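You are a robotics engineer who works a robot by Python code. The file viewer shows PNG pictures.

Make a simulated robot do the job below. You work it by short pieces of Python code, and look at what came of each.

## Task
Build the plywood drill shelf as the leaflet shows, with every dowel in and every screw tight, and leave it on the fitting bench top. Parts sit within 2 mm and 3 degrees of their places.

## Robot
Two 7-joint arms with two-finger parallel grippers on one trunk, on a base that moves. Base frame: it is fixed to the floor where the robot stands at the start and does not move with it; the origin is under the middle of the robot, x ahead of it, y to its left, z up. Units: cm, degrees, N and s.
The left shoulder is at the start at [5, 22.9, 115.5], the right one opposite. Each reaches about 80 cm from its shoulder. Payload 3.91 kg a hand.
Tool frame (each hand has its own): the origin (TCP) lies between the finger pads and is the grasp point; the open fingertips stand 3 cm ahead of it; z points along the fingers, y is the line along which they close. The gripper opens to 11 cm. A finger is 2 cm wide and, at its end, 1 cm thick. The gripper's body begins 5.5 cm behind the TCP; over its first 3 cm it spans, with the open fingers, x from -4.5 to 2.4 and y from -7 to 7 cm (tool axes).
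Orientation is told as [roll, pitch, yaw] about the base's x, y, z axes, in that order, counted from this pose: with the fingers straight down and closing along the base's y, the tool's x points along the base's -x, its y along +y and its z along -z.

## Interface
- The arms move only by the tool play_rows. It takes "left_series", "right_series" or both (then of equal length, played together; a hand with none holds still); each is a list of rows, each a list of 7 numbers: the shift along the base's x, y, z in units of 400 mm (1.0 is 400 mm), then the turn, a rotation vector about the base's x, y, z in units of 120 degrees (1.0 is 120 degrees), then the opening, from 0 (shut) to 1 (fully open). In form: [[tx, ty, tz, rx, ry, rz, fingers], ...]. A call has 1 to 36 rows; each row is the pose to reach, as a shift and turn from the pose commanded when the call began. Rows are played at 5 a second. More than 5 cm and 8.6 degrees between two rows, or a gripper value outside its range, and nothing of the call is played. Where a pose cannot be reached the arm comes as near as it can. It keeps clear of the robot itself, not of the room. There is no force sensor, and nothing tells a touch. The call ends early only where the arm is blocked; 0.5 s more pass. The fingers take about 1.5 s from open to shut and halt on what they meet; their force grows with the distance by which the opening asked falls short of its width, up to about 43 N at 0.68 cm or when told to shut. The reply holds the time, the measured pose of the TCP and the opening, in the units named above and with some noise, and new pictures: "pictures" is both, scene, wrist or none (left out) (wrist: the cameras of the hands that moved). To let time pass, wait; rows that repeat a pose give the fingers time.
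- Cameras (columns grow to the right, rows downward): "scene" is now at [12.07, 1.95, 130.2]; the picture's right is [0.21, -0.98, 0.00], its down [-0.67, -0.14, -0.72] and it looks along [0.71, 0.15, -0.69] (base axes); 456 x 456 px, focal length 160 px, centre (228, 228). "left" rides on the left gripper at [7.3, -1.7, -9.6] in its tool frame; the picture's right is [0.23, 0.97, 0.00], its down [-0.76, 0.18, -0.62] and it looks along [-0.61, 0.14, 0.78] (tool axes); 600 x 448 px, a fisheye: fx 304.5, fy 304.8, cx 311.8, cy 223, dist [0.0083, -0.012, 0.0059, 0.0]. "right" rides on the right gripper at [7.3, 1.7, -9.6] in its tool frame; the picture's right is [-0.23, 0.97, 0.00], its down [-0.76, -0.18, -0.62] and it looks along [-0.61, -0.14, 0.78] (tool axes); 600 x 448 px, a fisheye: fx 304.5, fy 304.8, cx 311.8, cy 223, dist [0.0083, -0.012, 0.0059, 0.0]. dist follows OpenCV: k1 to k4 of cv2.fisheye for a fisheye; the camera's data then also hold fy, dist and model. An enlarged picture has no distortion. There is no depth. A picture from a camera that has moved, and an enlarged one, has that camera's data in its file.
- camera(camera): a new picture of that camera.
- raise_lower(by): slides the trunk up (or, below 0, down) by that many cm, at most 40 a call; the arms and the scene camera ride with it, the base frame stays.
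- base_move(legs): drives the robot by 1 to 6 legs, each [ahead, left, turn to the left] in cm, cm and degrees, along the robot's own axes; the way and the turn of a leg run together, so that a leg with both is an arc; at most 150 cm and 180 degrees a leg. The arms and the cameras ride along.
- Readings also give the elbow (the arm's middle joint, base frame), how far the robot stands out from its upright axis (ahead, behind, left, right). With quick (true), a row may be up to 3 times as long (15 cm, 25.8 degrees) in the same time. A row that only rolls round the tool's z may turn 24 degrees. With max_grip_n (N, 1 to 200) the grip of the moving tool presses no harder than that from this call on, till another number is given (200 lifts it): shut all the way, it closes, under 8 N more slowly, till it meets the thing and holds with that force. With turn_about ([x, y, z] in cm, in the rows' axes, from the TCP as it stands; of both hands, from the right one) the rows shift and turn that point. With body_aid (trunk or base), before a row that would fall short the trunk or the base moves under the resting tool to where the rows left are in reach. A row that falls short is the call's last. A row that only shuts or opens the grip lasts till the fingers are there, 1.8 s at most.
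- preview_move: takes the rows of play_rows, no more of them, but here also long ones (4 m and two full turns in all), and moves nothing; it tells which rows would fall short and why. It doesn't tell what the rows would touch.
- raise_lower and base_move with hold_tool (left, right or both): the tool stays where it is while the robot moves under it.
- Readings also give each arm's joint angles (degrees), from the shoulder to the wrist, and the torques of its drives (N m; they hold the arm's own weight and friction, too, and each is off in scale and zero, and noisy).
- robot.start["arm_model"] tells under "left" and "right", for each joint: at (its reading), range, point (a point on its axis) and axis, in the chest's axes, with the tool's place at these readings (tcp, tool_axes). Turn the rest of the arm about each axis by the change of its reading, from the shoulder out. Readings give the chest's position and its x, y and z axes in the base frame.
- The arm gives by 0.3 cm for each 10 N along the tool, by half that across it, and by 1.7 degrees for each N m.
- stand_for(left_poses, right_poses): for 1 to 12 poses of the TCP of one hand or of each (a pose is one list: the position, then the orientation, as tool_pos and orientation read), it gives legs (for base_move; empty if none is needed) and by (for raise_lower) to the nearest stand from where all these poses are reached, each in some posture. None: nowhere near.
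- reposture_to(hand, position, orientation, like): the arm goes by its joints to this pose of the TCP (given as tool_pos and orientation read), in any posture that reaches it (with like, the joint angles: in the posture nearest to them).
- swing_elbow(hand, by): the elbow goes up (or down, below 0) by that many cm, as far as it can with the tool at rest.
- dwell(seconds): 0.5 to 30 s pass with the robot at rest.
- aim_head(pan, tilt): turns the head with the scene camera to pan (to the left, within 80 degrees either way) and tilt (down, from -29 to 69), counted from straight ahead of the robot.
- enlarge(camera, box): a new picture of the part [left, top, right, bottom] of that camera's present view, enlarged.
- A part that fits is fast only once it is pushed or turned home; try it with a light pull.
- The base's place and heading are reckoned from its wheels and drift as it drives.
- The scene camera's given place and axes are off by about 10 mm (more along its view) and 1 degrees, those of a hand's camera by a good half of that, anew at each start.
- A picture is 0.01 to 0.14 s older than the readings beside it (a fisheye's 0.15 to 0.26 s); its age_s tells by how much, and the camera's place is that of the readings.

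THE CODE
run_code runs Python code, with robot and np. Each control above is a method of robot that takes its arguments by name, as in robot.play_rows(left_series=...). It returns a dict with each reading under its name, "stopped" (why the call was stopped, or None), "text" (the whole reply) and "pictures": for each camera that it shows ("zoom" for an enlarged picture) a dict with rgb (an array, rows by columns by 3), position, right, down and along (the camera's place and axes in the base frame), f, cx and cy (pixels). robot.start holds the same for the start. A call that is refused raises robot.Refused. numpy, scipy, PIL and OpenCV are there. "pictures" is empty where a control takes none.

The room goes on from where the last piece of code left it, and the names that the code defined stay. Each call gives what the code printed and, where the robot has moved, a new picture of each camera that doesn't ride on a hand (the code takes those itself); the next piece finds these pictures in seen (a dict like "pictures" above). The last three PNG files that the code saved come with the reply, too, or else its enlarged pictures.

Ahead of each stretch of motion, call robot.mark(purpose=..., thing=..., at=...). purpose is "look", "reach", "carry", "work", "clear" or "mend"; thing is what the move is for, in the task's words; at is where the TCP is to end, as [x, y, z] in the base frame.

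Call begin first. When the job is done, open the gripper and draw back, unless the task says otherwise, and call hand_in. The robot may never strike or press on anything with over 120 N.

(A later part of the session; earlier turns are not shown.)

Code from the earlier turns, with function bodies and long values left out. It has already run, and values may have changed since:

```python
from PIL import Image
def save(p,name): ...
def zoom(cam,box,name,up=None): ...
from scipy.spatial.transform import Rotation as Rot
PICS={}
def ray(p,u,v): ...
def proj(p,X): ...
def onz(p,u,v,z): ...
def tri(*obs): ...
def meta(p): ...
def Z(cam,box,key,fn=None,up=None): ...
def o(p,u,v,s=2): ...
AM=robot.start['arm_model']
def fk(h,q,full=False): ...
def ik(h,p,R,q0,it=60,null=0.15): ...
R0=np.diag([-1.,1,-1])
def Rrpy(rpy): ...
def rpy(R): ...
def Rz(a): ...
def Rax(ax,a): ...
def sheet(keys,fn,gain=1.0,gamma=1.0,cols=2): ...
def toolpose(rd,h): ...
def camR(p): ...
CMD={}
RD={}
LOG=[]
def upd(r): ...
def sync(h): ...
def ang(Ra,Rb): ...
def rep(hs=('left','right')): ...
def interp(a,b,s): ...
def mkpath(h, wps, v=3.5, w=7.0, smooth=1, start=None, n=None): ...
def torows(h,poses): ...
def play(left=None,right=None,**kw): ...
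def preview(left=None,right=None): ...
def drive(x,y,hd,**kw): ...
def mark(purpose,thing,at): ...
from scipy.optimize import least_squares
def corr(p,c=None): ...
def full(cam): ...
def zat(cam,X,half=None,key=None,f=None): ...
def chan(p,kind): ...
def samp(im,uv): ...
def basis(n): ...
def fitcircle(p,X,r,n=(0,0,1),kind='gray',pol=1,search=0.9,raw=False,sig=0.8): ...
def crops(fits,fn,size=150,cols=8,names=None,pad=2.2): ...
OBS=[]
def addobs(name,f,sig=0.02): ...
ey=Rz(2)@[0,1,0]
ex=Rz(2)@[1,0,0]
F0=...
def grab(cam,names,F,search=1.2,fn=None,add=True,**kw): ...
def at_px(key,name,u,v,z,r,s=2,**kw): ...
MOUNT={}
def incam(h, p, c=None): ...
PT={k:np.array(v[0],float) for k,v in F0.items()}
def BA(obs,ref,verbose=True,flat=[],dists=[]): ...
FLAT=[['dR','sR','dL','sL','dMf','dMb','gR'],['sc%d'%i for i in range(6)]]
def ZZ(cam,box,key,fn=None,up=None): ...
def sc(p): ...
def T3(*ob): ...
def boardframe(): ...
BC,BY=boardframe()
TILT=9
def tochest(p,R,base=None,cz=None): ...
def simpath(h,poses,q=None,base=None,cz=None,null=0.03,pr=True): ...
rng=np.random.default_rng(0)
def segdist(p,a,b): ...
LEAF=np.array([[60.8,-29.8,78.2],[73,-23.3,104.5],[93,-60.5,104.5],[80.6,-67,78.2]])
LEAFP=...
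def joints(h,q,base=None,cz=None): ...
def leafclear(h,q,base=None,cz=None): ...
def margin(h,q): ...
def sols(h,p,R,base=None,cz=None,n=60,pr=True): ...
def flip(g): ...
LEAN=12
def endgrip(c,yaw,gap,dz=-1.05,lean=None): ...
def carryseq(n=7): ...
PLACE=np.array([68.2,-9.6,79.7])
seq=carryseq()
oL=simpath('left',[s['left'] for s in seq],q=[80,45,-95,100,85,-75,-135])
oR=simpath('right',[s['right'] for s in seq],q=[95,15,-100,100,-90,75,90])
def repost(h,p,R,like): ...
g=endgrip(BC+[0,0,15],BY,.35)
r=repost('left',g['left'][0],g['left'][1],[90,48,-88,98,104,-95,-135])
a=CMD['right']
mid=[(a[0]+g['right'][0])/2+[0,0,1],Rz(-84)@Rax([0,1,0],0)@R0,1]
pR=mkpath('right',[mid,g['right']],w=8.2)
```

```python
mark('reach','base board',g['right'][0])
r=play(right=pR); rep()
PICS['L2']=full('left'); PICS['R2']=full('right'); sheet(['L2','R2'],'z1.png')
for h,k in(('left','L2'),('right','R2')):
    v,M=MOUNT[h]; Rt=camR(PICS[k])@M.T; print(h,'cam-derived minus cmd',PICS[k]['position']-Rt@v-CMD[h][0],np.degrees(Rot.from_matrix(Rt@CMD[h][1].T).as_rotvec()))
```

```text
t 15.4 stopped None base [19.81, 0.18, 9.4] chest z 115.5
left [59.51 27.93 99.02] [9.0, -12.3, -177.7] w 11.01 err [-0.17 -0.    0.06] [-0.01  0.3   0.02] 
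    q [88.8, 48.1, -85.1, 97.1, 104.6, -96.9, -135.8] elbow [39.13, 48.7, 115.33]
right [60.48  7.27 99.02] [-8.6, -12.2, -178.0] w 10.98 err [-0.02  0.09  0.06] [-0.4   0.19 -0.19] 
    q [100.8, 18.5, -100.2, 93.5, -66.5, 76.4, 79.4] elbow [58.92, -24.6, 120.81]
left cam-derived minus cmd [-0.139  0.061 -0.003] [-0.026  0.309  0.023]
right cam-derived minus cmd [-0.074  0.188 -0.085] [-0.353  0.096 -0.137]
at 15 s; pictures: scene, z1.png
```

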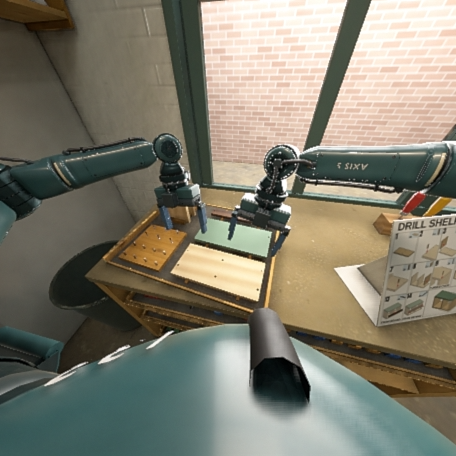

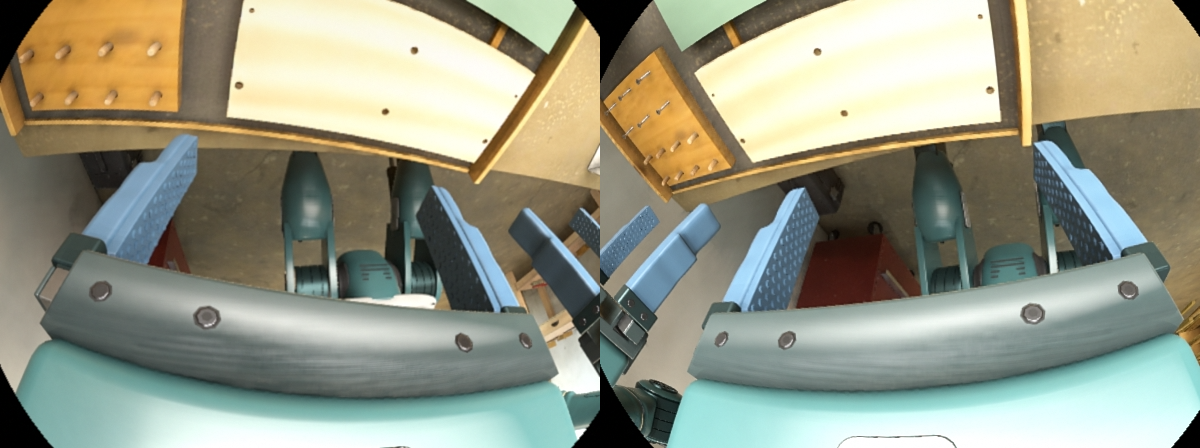

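```python
def Fof(names): return {n:(PT[n],F0[n][1]) for n in names}
hn=['dR','sR','dL','sL','dMf','dMb']
fl=grab('left',hn,Fof(hn),fn='z1.png',search=0.6)
fr=grab('right',hn,Fof(hn),fn='z2.png',search=0.6)
fs=grab('scene',hn+['sc%d'%i for i in range(3)],Fof(list(F0)),fn='z3.png',search=0.4)
for f in fl+fr: addobs(f['name'],f,0.015 if f['res']<0.006 else 0.03)
sh=BA(OBS,1,flat=FLAT)
for k,v in sh.items(): print(k,v)
for k in hn: print(k,PT[k])
print(np.linalg.norm(PT['dR']-PT['dL']),np.linalg.norm(PT['dR']-PT['sR']),np.linalg.norm(PT['sc0']-PT['sc2']))
```

```text
left dR [56.386  3.323 81.268] r 0.383 res 0.004
left sR [63.371  3.613 81.268] r 0.202 res 0.006
left dL [55.248 31.755 81.267] r 0.393 res 0.001
left sL [62.241 32.035 81.266] r 0.214 res 0.001
left dMf [55.823 17.539 81.265] r 0.391 res 0.001
left dMb [62.805 17.804 81.265] r 0.390 res 0.001
right dR [56.579  3.169 81.268] r 0.392 res 0.001
right sR [63.546  3.359 81.268] r 0.214 res 0.002
right dL [55.826 31.492 81.267] r 0.390 res 0.003
right sL [62.781 31.697 81.266] r 0.209 res 0.005
right dMf [56.206 17.348 81.265] r 0.392 res 0.001
right dMb [63.16  17.536 81.265] r 0.391 res 0.001
scene dR [56.353  3.179 81.268] r 0.376 res 0.006
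scene sR [63.339  3.469 81.268] r 0.190 res 0.011
scene dL [55.219 31.671 81.267] r 0.371 res 0.009
scene sL [62.187 31.939 81.266] r 0.177 res 0.015
scene dMf [55.793 17.425 81.265] r 0.374 res 0.006
scene dMb [62.77  17.693 81.265] r 0.370 res 0.006
scene sc0 [63.874 40.765 82.845] r 0.372 res 0.016
scene sc1 [63.63  46.733 82.847] r 0.356 res 0.019
scene sc2 [63.353 52.708 82.846] r 0.311 res 0.019
left [-0.177  0.106  0.562 -0.069 -0.065 -0.03 ] +- [0.023 0.083 0.104 0.101 0.072 0.055]
right [-0.391  0.056  0.169  0.199  0.306 -0.646] +- [0.023 0.083 0.105 0.102 0.07  0.063]
scene [0.666 0.918 0.533 0.71  0.094 0.561] +- [0.188 0.25  0.134 0.214 0.167 0.092]
finger [0.991 2.961 0.104] [0.01  0.132 0.032] stands [0] [ 0.103 -0.003 -0.075] rms 0.013068671833940806 finger rms 0.011905094163227074
worst [('sc0', 'right', 0.0, 0.031), ('sR', 'right', 0.0, 0.026), ('dR', 'right', 0.0, 0.025), ('sc3', 'right', 0.0, 0.023), ('sR', 'right', 6.1, 0.021)]
('left', 0.0) [ 0.022 -0.004  0.023 -0.01  -0.004 -0.033]
('left', 6.1) [ 0.003  0.033 -0.002 -0.002  0.012 -0.011]
('left', 15.4) [ 0.102 -0.031  0.     0.015  0.009  0.028]
('right', 0.0) [-0.01  -0.011 -0.06   0.023 -0.035  0.005]
('right', 6.1) [-0.033 -0.001 -0.007  0.018 -0.042  0.136]
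('right', 15.4) [-0.075  0.014  0.046 -0.046  0.105 -0.403]
('scene', 0.0) [-0.012  0.015 -0.    -0.006 -0.014 -0.007]
('scene', 6.1) [ 0.015 -0.015 -0.004  0.007  0.014  0.008]
dR [56.42   3.224 81.162]
sR [63.393  3.5   81.161]
dL [55.295 31.672 81.157]
sL [62.28  31.952 81.153]
dMf [55.862 17.444 81.15 ]
dMb [62.839 17.712 81.149]
28.469588610465614 6.9793205379041545 11.936639571659262
at 15 s; pictures: z1.png, z2.png, z3.png
```

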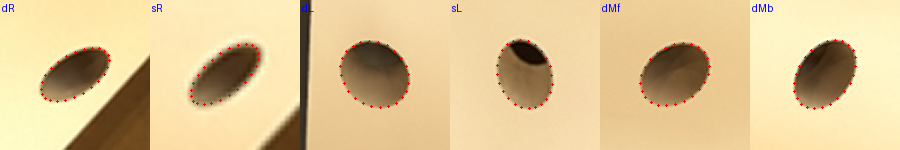

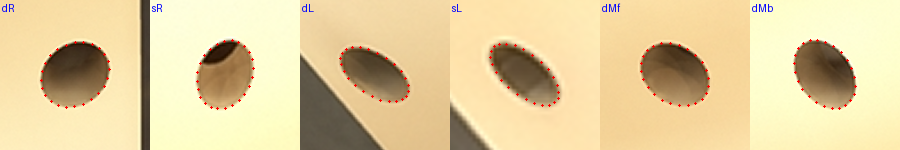

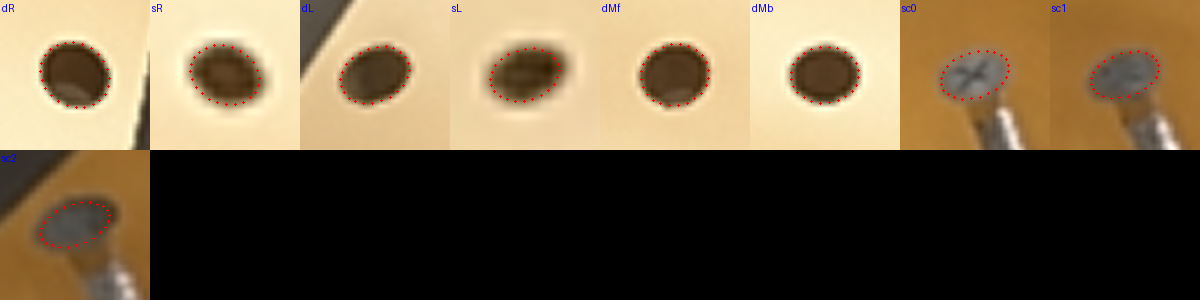

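```python
src=open('/dev/null')
BOARD={'dR':(-3.5,-14.25,0),'sR':(3.5,-14.25,0),'dL':(-3.5,14.25,0),'sL':(3.5,14.25,0),'dMf':(-3.5,0,0),'dMb':(3.5,0,0)}
def pnp(obs,t0,Rg,prior_tilt=0.5,prior_z=None):
    # obs: (picture, uv, model point, sigma cm); pose of the model in the base frame
    rs=[ray(corr(p),*uv) for p,uv,X,s in obs]; O=np.array([r[0] for r in rs]); D=np.array([r[1] for r in rs]); Xm=np.array([o[2] for o in obs],float); sg=np.array([o[3] for o in obs])
    def f(x):
        R=Rot.from_rotvec(np.radians(x[3:])).as_matrix()@Rg
        e=(np.cross(D,Xm@R.T+t0+x[:3]-O)/sg[:,None]).ravel()
        return np.r_[e,x[3:5]/prior_tilt,x[:3]/[3,3,prior_z or 3],x[5]/10]
    s=least_squares(f,np.zeros(6),loss='soft_l1',f_scale=2.5); x=s.x
    return t0+x[:3],Rot.from_rotvec(np.radians(x[3:])).as_matrix()@Rg,float(np.sqrt(np.mean((s.fun[:3*len(obs)].reshape(-1,3)*sg[:,None])**2)*3))
def camtool(h,p):
    v,M=MOUNT[h]; Rt=camR(p)@M.T; return np.array(p['position'])-Rt@v,Rt
def eul(R): return Rot.from_matrix(R).as_euler('xyz',degrees=True)
BC,BY=boardframe()
for h,ff in(('left',fl),('right',fr)):
    t,R,e=pnp([(f['p'],f['uv'],BOARD[f['name']],0.01) for f in ff],BC,Rz(BY)); print(h,t,eul(R),e)
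g=endgrip(BC+[0,0,2.6],BY,.35)
mark('reach','base board',endgrip(BC,BY,.35)['left'][0])
r=play(left=mkpath('left',[g['left']],v=2.5,smooth=2),right=mkpath('right',[g['right']],v=2.5,smooth=2)); rep()
PICS['L3']=full('left'); PICS['R3']=full('right'); sheet(['L3','R3'],'z1.png')
for h,k in(('left','L3'),('right','R3')):
    T,Rt=camtool(h,PICS[k]); print(h,'cam-derived minus cmd',T-CMD[h][0],np.degrees(Rot.from_matrix(Rt@CMD[h][1].T).as_rotvec()))
```

```text
left [59.233 17.61  81.134] [ 0.046 -0.023  2.278] 0.004340117166056401
right [59.456 17.531 81.004] [-0.124  0.002  1.797] 0.002994769119500301
t 17.5 stopped None base [19.81, 0.18, 9.4] chest z 115.79
left [59.73 27.95 86.38] [9.0, -12.3, -177.7] w 11.01 err [-0.   -0.04 -0.07] [-0.01  0.3   0.05] 
    q [75.3, 46.3, -89.2, 93.0, 94.1, -84.5, -140.6] elbow [39.13, 47.87, 110.13]
right [60.44  7.46 86.39] [-8.7, -12.1, -177.7] w 10.98 err [-0.11  0.22 -0.06] [-0.3   0.09  0.11] 
    q [88.8, 15.9, -108.4, 89.9, -76.6, 65.0, 77.2] elbow [59.22, -23.54, 114.89]
left cam-derived minus cmd [0.085 0.034 0.038] [0.066 0.219 0.037]
right cam-derived minus cmd [-0.169  0.228 -0.155] [-0.319  0.015  0.038]
at 17 s; pictures: scene, z1.png
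```

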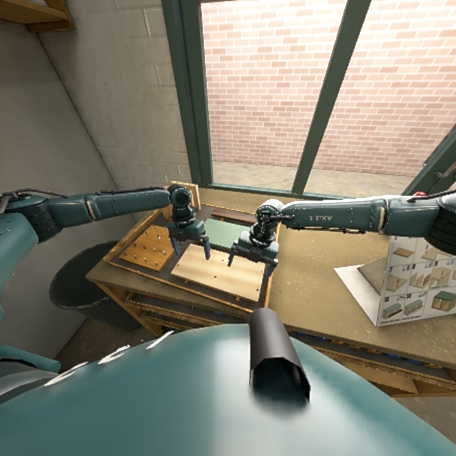

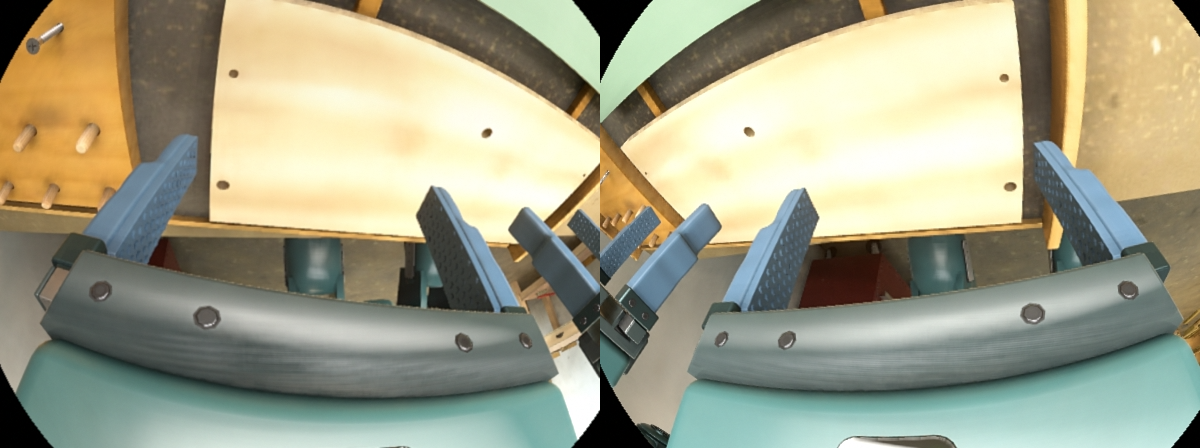

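```python
def seeboard(h,names,t0,R0_,fn=None,search=0.5,model=None,rad=None,**kw):
    model=model or BOARD; f=full(h); fits=[]
    for n in names:
        X=t0+R0_@np.array(model[n],float); r=(rad or {}).get(n,0.213 if n[0]=='s' else 0.392)
        ft=fitcircle(zat(h,X,f=f),X,r,n=R0_[:,2],search=search); ft['name']=n; fits.append(ft)
    if fn: crops(fits,fn,names=['%s %.3f'%(x['name'],x['res']) for x in fits])
    t,R,e=pnp([(x['p'],x['uv'],model[x['name']],0.008+x['res']) for x in fits],t0,R0_,**kw)
    return t,R,e,fits,f
def incmd(h,f,t,R=None):
    # a pose measured in picture f, told in the frame of this hand's commands
    T,Rt=camtool(h,f); D=CMD[h][1]@Rt.T
    return (CMD[h][0]+D@(t-T),D@R) if R is not None else CMD[h][0]+D@(t-T)
res={}
for h,nm,fn in(('left',['dL','sL','dMb','sR'],'z1.png'),('right',['dR','sR','dMb','sL'],'z2.png')):
    t,R,e,fits,f=seeboard(h,nm,BC,Rz(BY),fn); tc,Rc=incmd(h,f,t,R); res[h]=(tc,Rc)
    print(h,t,eul(R),e,'in cmd',tc,eul(Rc))
    for x in fits: addobs(x['name'],x,0.012+x['res'])
    T,Rt=camtool(h,f); s=1 if h=='left' else -1
    for nm2,v in(('outer+x',[1,-s*5.5,3]),('outer-x',[-1,-s*5.5,3]),('inner+x',[1,s*5.5,3])): print('   ',nm2,R.T@(T+Rt@v-t))
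```

```text
left [59.493 17.609 81.147] [ 0.116 -0.173  2.359] 0.0017886841647046631 in cmd [59.422 17.569 81.12 ] [ 0.041 -0.389  2.322]
    outer+x [ 0.933 15.368  1.36 ]
    outer-x [-1.021 15.371  1.789]
    inner+x [1.289 4.504 3.049]
right [59.338 17.592 80.902] [-0.113 -0.159  2.467] 0.0024360174957768197 in cmd [59.515 17.395 81.113] [ 0.205 -0.187  2.428]
    outer+x [  0.777 -15.152   1.436]
    outer-x [ -1.178 -15.144   1.858]
    inner+x [ 1.174 -4.282  3.079]
at 17 s; pictures: z1.png, z2.png
```

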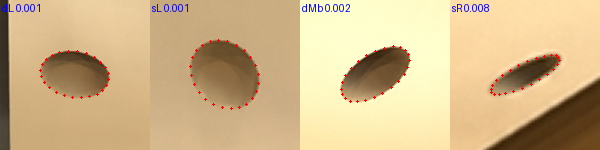

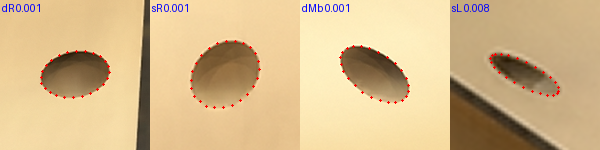

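```python
REG={h:(res[h][0],eul(res[h][1])[2]) for h in res}
def both(dc,dyaw,gap): return {h:endgrip(REG[h][0]+np.array(dc,float),REG[h][1]+dyaw,gap)[h] for h in REG}
g1=both([0,0,0.6],0,.35); g2=both([0,0,0],0,.35); g3=both([0,0,0],0,-.35)
r=play(**{h:mkpath(h,[g1[h]+[1.0],g2[h]+[0.5],g3[h]+[0.25]],n=9) for h in REG}); rep()
print(RD['left_joint torques'],RD['right_joint torques'],LOG[-2]['left_joint torques'],LOG[-2]['right_joint torques'])
def where(fn=None):
    for h,nm in(('left',['dL','sL','dMb']),('right',['dR','sR','dMb'])):
        s=1 if h=='left' else -1
        g=endgrip(np.zeros(3),0,0)[h]; Rg=CMD[h][1]@g[1].T; t0=CMD[h][0]-Rg@g[0]
        t,R,e,fits,f=seeboard(h,nm,t0,Rg,None,search=0.8,prior_tilt=1.0); PICS['w'+h]=f
        T,Rt=camtool(h,f); print(h,t,eul(R),'res %.3f'%e)
        for nm2,v in(('outer+x',[1,-s*5.5,3]),('outer-x',[-1,-s*5.5,3]),('inner+x',[1,s*5.5,3])): print('   ',nm2,R.T@(T+Rt@v-t))
    sheet(['wleft','wright'],'z1.png')
where()
```

```text
t 19.5 stopped None base [19.81, 0.18, 9.4] chest z 115.79
left [59.71 27.54 83.74] [8.6, -12.3, -177.5] w 11.01 err [-0.11  0.26 -0.07] [0.38 0.32 0.09] 
    q [72.6, 44.8, -89.9, 91.4, 91.8, -82.1, -140.8] elbow [39.36, 47.39, 108.43]
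right [60.74  7.6  83.73] [-8.3, -12.0, -177.6] w 10.98 err [ 0.02 -0.15 -0.07] [-0.68 -0.03  0.12] 
    q [85.9, 14.4, -109.6, 86.8, -78.3, 63.6, 75.7] elbow [59.36, -22.51, 112.85]
[11.85, -1.37, 6.54, 2.36, 1.03, 0.61, -0.08] [11.92, -1.63, 11.02, 1.29, 0.24, -2.05, -0.1] [11.49, 1.22, 6.28, 0.54, 0.2, -0.06, -0.14] [11.56, 0.24, 8.34, 1.18, 0.11, -0.09, 0.08]
left [59.266 17.66  80.998] [ 0.245 -0.003  2.213] res 0.000
    outer+x [ 0.962 14.97  -1.28 ]
    outer-x [-0.993 14.968 -0.857]
    inner+x [1.329 4.1   0.365]
right [59.177 17.632 81.062] [ 0.    -0.131  2.886] res 0.000
    outer+x [  1.068 -15.002  -1.252]
    outer-x [ -0.887 -14.99   -0.829]
    inner+x [ 1.476 -4.122  0.32 ]
at 20 s; pictures: scene, z1.png
```

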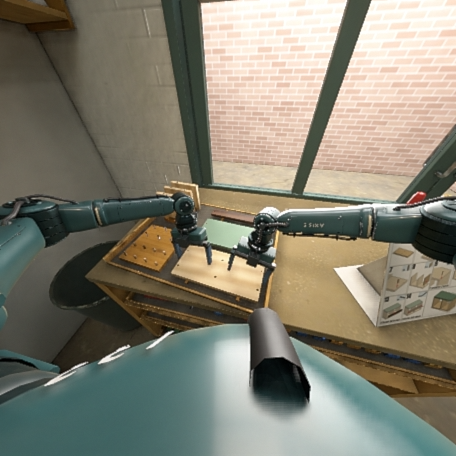

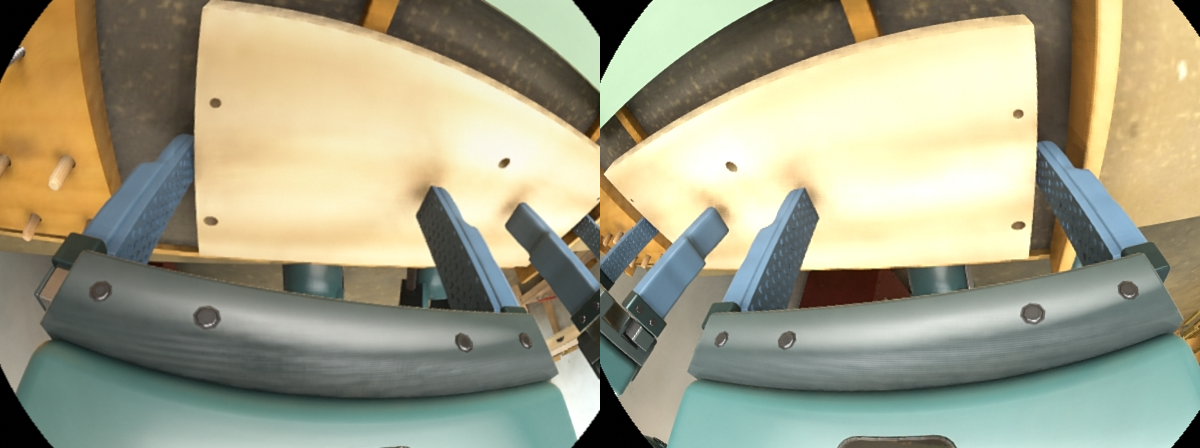

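```python
GAP=-0.55
mark('carry','base board',endgrip(PLACE,BY+90,GAP)['left'][0])
g4=both([0,0,0],0,GAP); g5=both([0,0,3.4],0,GAP)
def carrypath(dc0,dc1,y0,y1,n):
    out={'left':[],'right':[]}
    for k in range(1,n+1):
        s=k/n; s=0.5*s+0.5*(3*s*s-2*s**3)
        g=both(np.array(dc0)+s*(np.array(dc1)-dc0),y0+s*(y1-y0),GAP)
        for h in out: out[h].append(g[h])
    return out
DC=np.array([68.2,-9.6,0])-[59.4,17.55,0]
cp=carrypath([0,0,3.4],DC+[0,0,3.4],0,90,32); g6=both(DC+[0,0,-1.6],90,GAP)
print(preview(**{h:[g5[h]]+cp[h]+[g6[h]] for h in cp}))
r=play(**{h:mkpath(h,[g4[h]+[0.15],g5[h]+[0.8]],n=8) for h in REG}); rep()
print(RD['left_joint torques'],RD['right_joint torques']); where()
```

```text
every row is in reach
t 21.4 stopped None base [19.81, 0.18, 9.4] chest z 115.79
left [59.89 27.57 87.03] [8.0, -12.3, -177.3] w 11.01 err [ 0.06  0.49 -0.18] [0.96 0.34 0.17] 
    q [75.3, 45.8, -88.1, 94.0, 93.3, -85.9, -138.7] elbow [39.23, 47.77, 109.72]
right [60.72  7.61 86.95] [-7.9, -11.9, -177.4] w 10.98 err [ 0.01 -0.34 -0.25] [-1.07 -0.15  0.4 ] 
    q [89.1, 15.1, -107.8, 88.8, -76.4, 66.5, 76.6] elbow [59.44, -23.13, 114.66]
[12.86, -3.63, 8.36, 3.66, 2.19, 1.35, -0.15] [12.74, -2.44, 14.04, 1.42, 0.65, -3.12, 0.09]
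left [59.353 17.581 84.237] [ 0.224 -0.172  2.66 ] res 0.001
    outer+x [ 0.958 14.958 -1.287]
    outer-x [-0.996 14.963 -0.858]
    inner+x [1.269 4.071 0.257]
right [59.463 17.711 84.21 ] [-0.031 -0.134  2.982] res 0.000
    outer+x [  1.065 -14.985  -1.259]
    outer-x [ -0.891 -14.976  -0.844]
    inner+x [ 1.43  -4.09   0.216]
at 21 s; pictures: scene, z1.png
```

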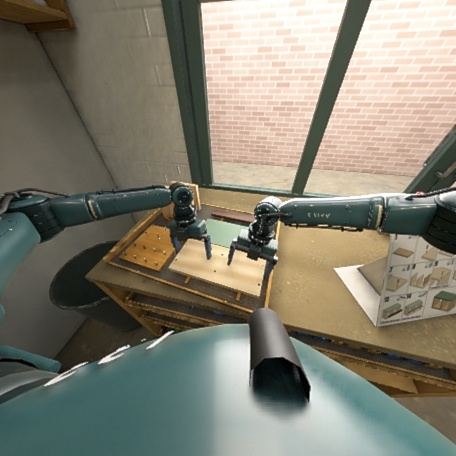

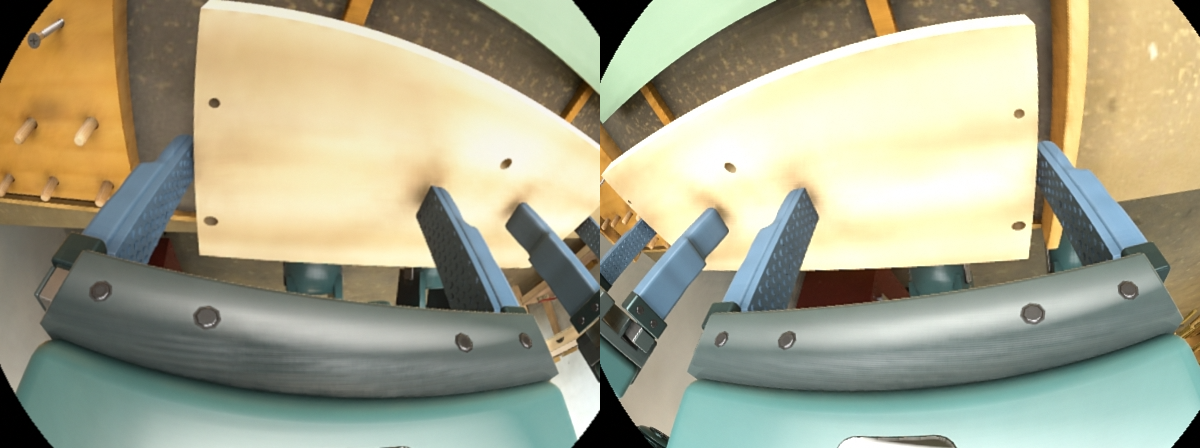

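```python
r=play(**cp); rep()
print(RD['left_joint torques'],RD['right_joint torques']); where()
print('leaf',leafclear('right',np.array(RD['right_joint angles'])))
```

```text
t 28.3 stopped None base [19.81, 0.18, 9.4] chest z 115.39
left [58.14 -9.28 87.02] [7.8, -11.9, -87.9] w 11.01 err [-0.57 -0.11 -0.19] [ 0.05  1.18 -0.47] 
    q [71.5, -3.9, -90.2, 89.5, 64.5, -78.4, -2.6] elbow [50.34, 24.19, 105.55]
right [78.09 -8.35 87.27] [-8.0, -11.8, -87.7] w 10.98 err [0.33 0.21 0.07] [ 0.24 -0.97  0.08] 
    q [88.3, 17.6, -108.2, 56.0, -83.3, 87.5, -44.2] elbow [59.25, -24.51, 113.79]
[14.21, 0.9, 8.3, -1.08, -2.31, 0.4, -0.09] [12.05, -0.95, 5.78, 1.43, 1.06, 2.65, -0.02]
left [68.175 -9.613 84.426] [-0.292 -2.519 92.28 ] res 0.004
    outer+x [ 0.988 14.964 -1.235]
    outer-x [-0.949 14.97  -0.735]
    inner+x [1.314 4.057 0.154]
right [68.255 -9.762 84.422] [-0.399 -2.767 92.301] res 0.006
    outer+x [  1.083 -14.979  -1.213]
    outer-x [ -0.853 -14.986  -0.711]
    inner+x [ 1.451 -4.098  0.356]
leaf 10.646068215586128
at 28 s; pictures: scene, z1.png
```

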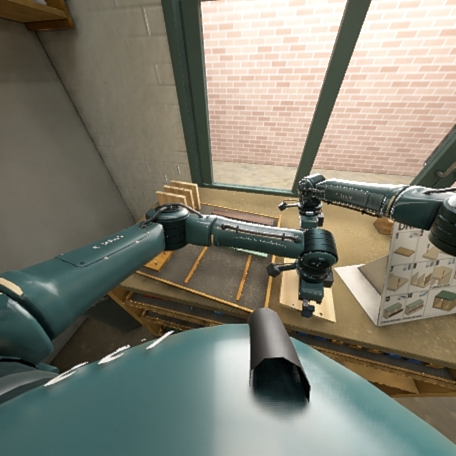

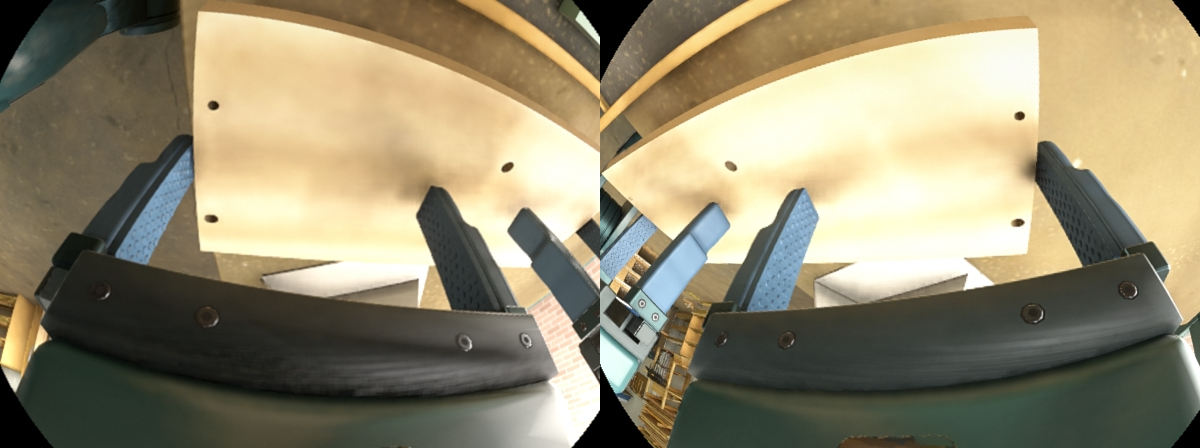

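```python
g5=both(DC+[0,0,-0.9],90,GAP); g6=both(DC+[0,0,-1.5],90,GAP)
r=play(**{h:mkpath(h,[g5[h]+[1.2],g6[h]+[0.25]],n=8) for h in REG}); rep()
print(RD['left_joint torques'],RD['right_joint torques']); where()
```

```text
t 30.2 stopped None base [19.81, 0.18, 9.4] chest z 115.39
left [58.15 -9.27 82.17] [7.8, -12.3, -88.0] w 11.01 err [-0.56 -0.1  -0.14] [-0.34  1.16 -0.57] 
    q [67.0, -4.1, -93.8, 85.8, 60.6, -73.7, -4.1] elbow [49.48, 23.84, 103.16]
right [78.04 -8.54 82.39] [-8.0, -12.0, -87.7] w 10.98 err [0.28 0.02 0.09] [ 0.04 -0.98  0.08] 
    q [83.1, 15.2, -109.3, 50.9, -85.0, 83.6, -45.8] elbow [59.14, -23.05, 111.09]
[14.46, 1.1, 7.67, -1.36, -2.45, 0.35, -0.15] [11.33, -0.97, 5.29, 1.75, 1.09, 2.61, 0.0]
left [68.151 -9.674 79.564] [-0.301 -1.267 92.177] res 0.002
    outer+x [ 0.981 14.966 -1.228]
    outer-x [-0.964 14.97  -0.762]
    inner+x [1.289 4.058 0.16 ]
right [68.181 -9.809 79.637] [-0.282 -1.506 92.339] res 0.003
    outer+x [  1.076 -14.982  -1.202]
    outer-x [ -0.869 -14.986  -0.737]
    inner+x [ 1.425 -4.097  0.344]
at 30 s; pictures: scene, z1.png
```

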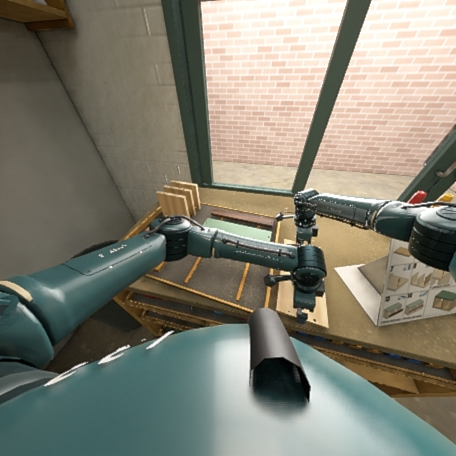

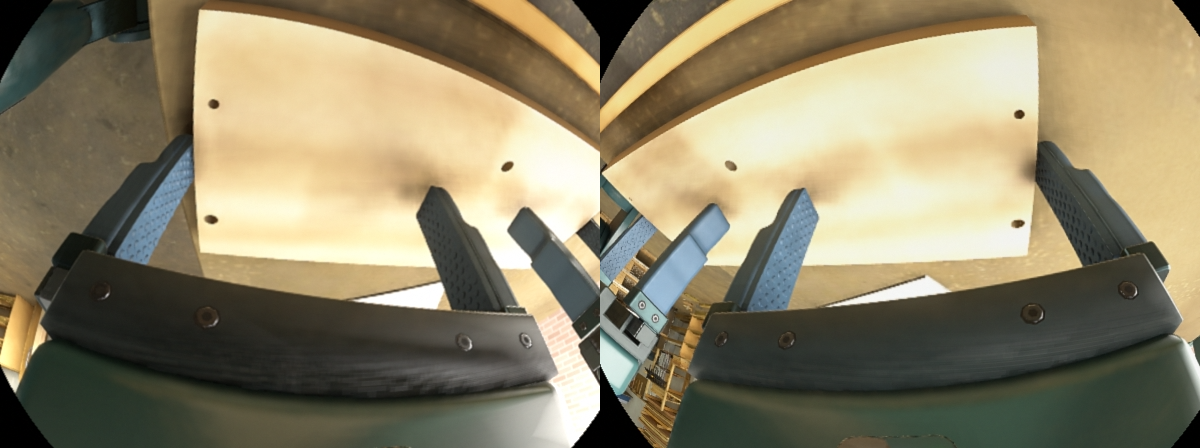

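```python
g7=both(DC+[0,0,-1.68],90,GAP); g8=both(DC+[0,0,-1.68],90,0.4); g9=both(DC+[0,0,8],90,0.8)
r=play(**{h:mkpath(h,[g7[h]+[0.1]],n=2,smooth=0) for h in REG})
mark('clear','base board',g9['left'][0])
r=play(**{h:mkpath(h,[g8[h]+[0.3],g9[h]+[2.5]],n=8) for h in REG}); rep()
BT=np.array([68.2,-9.7,79.45]); BR=Rz(92.3); fits={}
for h,fn in(('left','z1.png'),('right','z2.png')):
    t,R,e,fits[h],f=seeboard(h,['dL','sL','dMf','dMb'] if h=='left' else ['dR','sR','dMf','dMb'],BT,BR,fn,search=0.8); tc,Rc=incmd(h,f,t,R)
    print(h,t,eul(R),e,'in cmd',tc,eul(Rc)); PICS['w'+h]=f; res[h]=(tc,Rc,R)
sheet(['wleft','wright'],'z3.png')
```

```text
t 32.8 stopped None base [19.81, 0.18, 9.4] chest z 115.61
left [57.48 -9.17 91.98] [8.8, -12.1, -87.8] w 11.01 err [0.12 0.06 0.17] [-0.11  0.19 -0.16] 
    q [75.1, -3.7, -86.2, 94.2, 66.7, -83.6, 0.4] elbow [50.77, 24.5, 107.85]
right [79.   -8.61 91.94] [-9.0, -12.0, -87.4] w 10.98 err [-0.11 -0.11  0.14] [-0.   -0.    0.17] 
    q [92.3, 16.6, -107.6, 53.2, -80.7, 92.6, -46.8] elbow [59.38, -23.64, 116.64]
left [68.171 -9.87  79.863] [ 0.111 -0.088 91.876] 0.0007866771516570212 in cmd [68.117 -9.861 79.939] [-0.093 -0.204 92.01 ]
right [68.284 -9.833 79.668] [-0.006 -0.038 92.284] 0.0007180076014908308 in cmd [68.283 -9.754 79.504] [-0.017 -0.098 92.083]
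at 33 s; pictures: scene, z1.png, z2.png, z3.png
```

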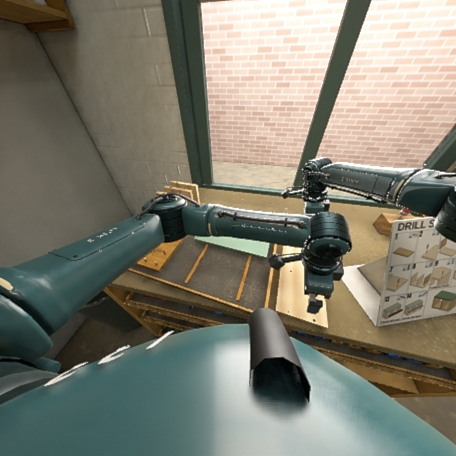

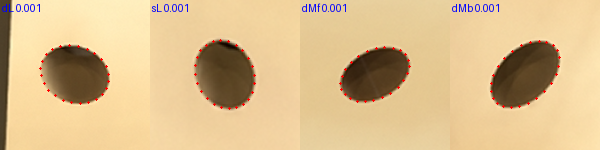

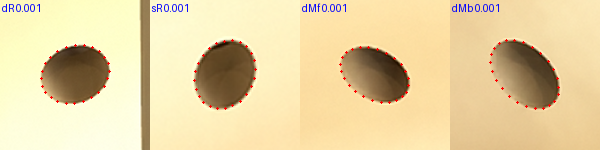

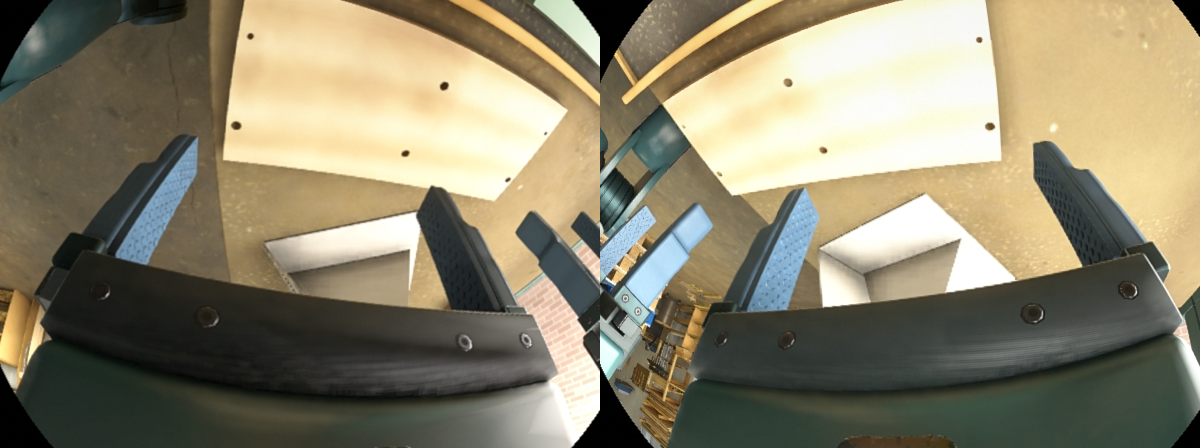

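```python
BT=np.array([68.2,-9.82,79.7]); BR=Rz(92.08)
for n,(u,v) in {'red cart':(250,231),'red cart2':(285,233),'dark':(215,200)}.items(): print(n,onz(corr(PICS['R2']),u,v,0))
mark('look','screwdriver',CMD['right'][0])
r=upd(robot.aim_head(pan=-62,tilt=38)); p=r['pictures']['scene']; p.update(cam='scene',t=RD['time'],stand=1); PICS['S2']=p
Image.fromarray(p['rgb']).resize((912,912),Image.BICUBIC).save('z1.png')
```

```text
red cart [-67.273  84.816   0.   ]
red cart2 [-70.873  62.822   0.   ]
dark [-37.273  95.225   0.   ]
at 35 s; pictures: scene, z1.png
```

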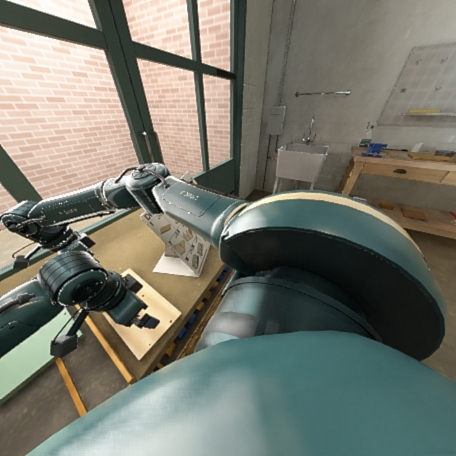

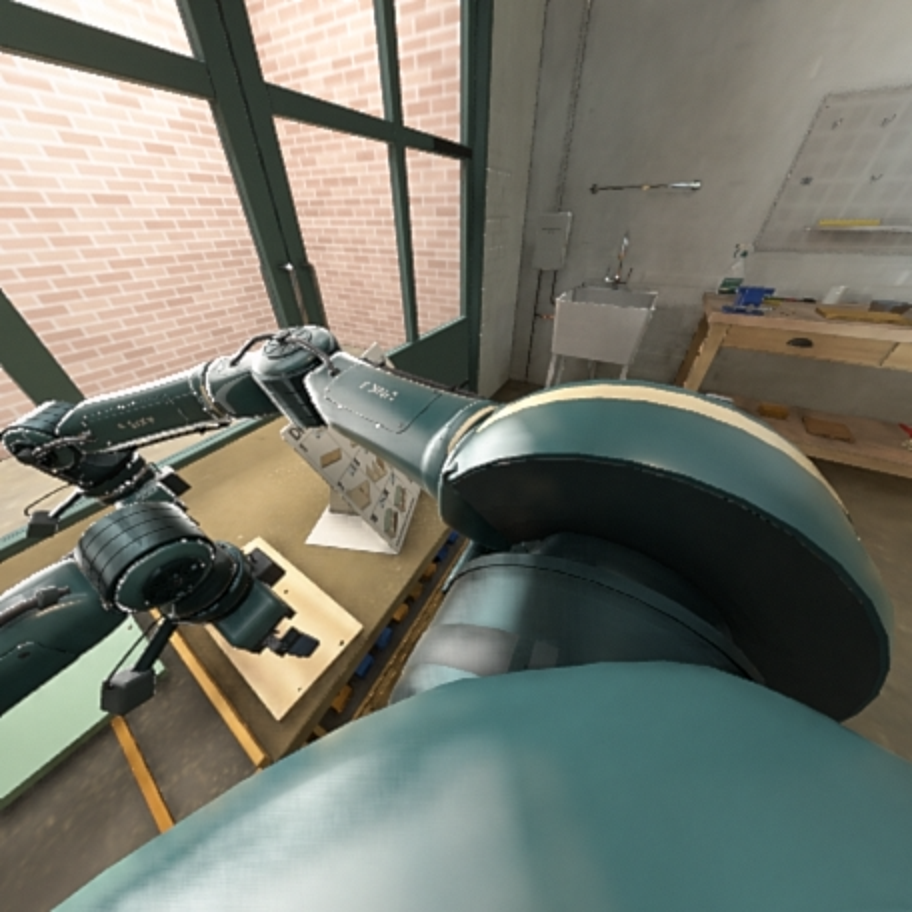

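```python
r=upd(robot.aim_head(pan=-20,tilt=48))
DW={}
for j in range(2):
    for i in range(4): DW[4*j+i]=np.array([53.05,39.4,82.2])+4.67*i*ey+5*j*ex
RV=Rz(-88)@R0
def tipat(X,R,dz=0): return np.array(X,float)+[0,0,dz]-R@np.array([0,0,3.])
hov=tipat(DW[0],RV,5.0)
pL=mkpath('left',[(np.array([56,8,94.]),RV,0.6),(hov,RV,0.22)],v=3.5,smooth=2)
pR=mkpath('right',[([64,-11,103],Rz(-100)@R0,0.7),([50,-26,102],Rz(-110)@R0,0.22)],v=3.2,smooth=3)
print(len(pL),len(pR),preview(pL,pR))
o=simpath('right',pR[::2],pr=False); print([round(leafclear('right',x[0])) for x in o],o[-1])
mark('reach','dowel',tipat(DW[0],RV,-1.3))
r=play(pL,pR); rep()
f=full('left'); PICS['w']=f; save(f,'z1.png')
p=zat('left',DW[0],half=60,key='a'); p=zat('left',DW[4],half=60,key='b'); sheet(['a','b'],'z2.png')
```

```text
17 16 every row is in reach
[12, 13, 15, 16, 17, 18, 21, 23] (array([ 89.475,  88.246, -74.891, 143.43 , -78.205,  98.647,  -4.845]), np.float64(1.2932072993408848e-14), np.float64(5.502110112615022e-14), array([ 36.382, -51.635, 116.116]))
t 40.5 stopped None base [19.81, 0.18, 9.4] chest z 115.58
left [52.89 39.45 90.21] [0.0, -0.1, -87.8] w 2.38 err [-0.16  0.05  0.01] [-0.1 -0.   0.2] 
    q [71.1, 72.5, -80.3, 114.2, 81.6, -84.6, -55.6] elbow [26.61, 53.84, 112.21]
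right [ 50.08 -25.95 102.03] [-0.2, -0.2, -110.0] w 2.42 err [0.08 0.05 0.03] [-0.12  0.26 -0.  ] 
    q [113.5, 89.5, -98.7, 143.9, -77.7, 98.6, -5.2] elbow [35.9, -51.92, 116.26]
at 40 s; pictures: scene, z1.png, z2.png
```

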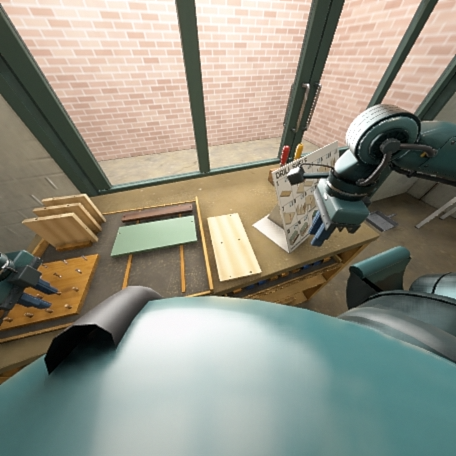

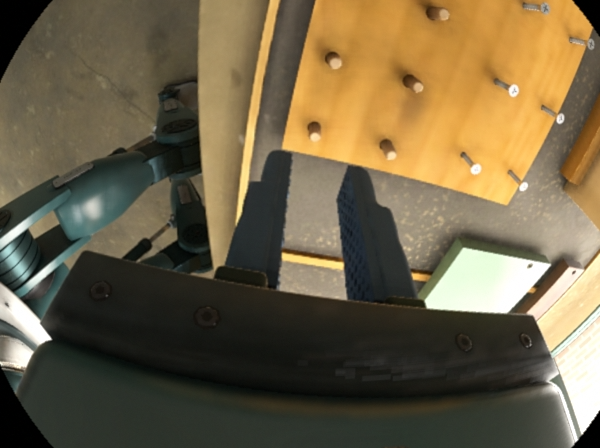

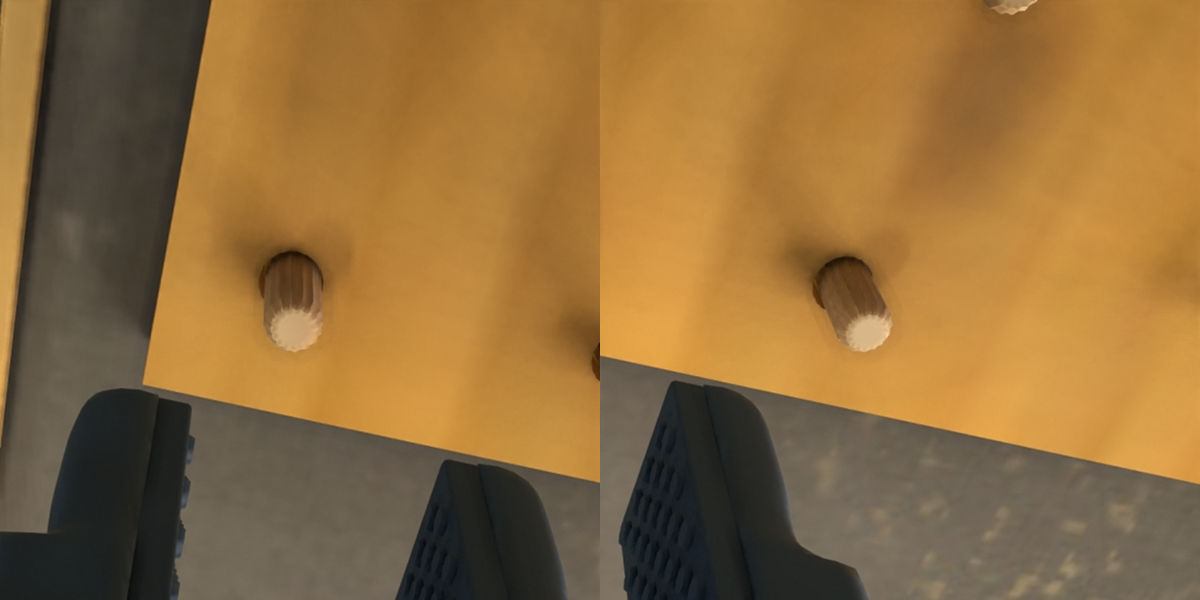

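```python
def fitdowel(p,X,search=0.4,n=(0,0,1)): return fitcircle(p,X,0.29,n=n,kind='blue',pol=-1,search=search,sig=1.2)
fd=[]
for i in (0,1,4,5,6):
    ft=fitdowel(zat('left',DW[i],f=f),DW[i]); ft['name']='dw%d'%i; fd.append(ft); print(i,ft['X'],ft['r'],ft['res'])
fsc=[]
for i in (0,1,3,4):
    n='sc%d'%i; ft=fitcircle(zat('left',PT[n],f=f),PT[n],0.39,kind='sat',search=0.5); ft['name']=n; fsc.append(ft); print(n,ft['X'],PT[n],ft['r'],ft['res'])
# the same dowel tops in the earlier pictures
fo=[]
for key,ids in(('L0a',range(8)),('L1a',(0,1,4,5))):
    for i in ids:
        X=DW[i].copy()
        if key=='L0a': X=Rz(-0.075)@(X-[60,10,0])+[60.1,10,0]
        ft=fitdowel(PICS[key],X); ft['name']='dw%d'%i; fo.append(ft)
crops(fd+fsc+fo,'z1.png',names=[x['name'] for x in fd+fsc+fo])
ZZ('left',[270,135,370,235],'Lf3','z2.png',2)
```

```text
0 [53.045 39.308 82.2  ] 0.2962992741577311 0.009604885671605664
1 [52.905 43.959 82.2  ] 0.3176371995958822 0.008770475137075105
4 [58.048 39.512 82.2  ] 0.2890879230641041 0.006504510501511927
5 [57.87  44.214 82.2  ] 0.2954025103062262 0.005434729257656358
6 [57.689 48.905 82.2  ] 0.296372878723232 0.004027554687410333
sc0 [63.925 40.787 82.784] [63.908 40.765 82.784] 0.3945660625515676 0.0016955378141923516
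sc1 [63.675 46.738 82.787] [63.658 46.726 82.787] 0.3971130305679834 0.0028389502175574515
sc3 [68.896 40.982 82.789] [68.868 40.945 82.789] 0.393962684487793 0.00173396063256292
sc4 [68.653 46.944 82.79 ] [68.645 46.927 82.79 ] 0.3950349797627658 0.002901776488060004
at 40 s; pictures: z1.png, z2.png
```

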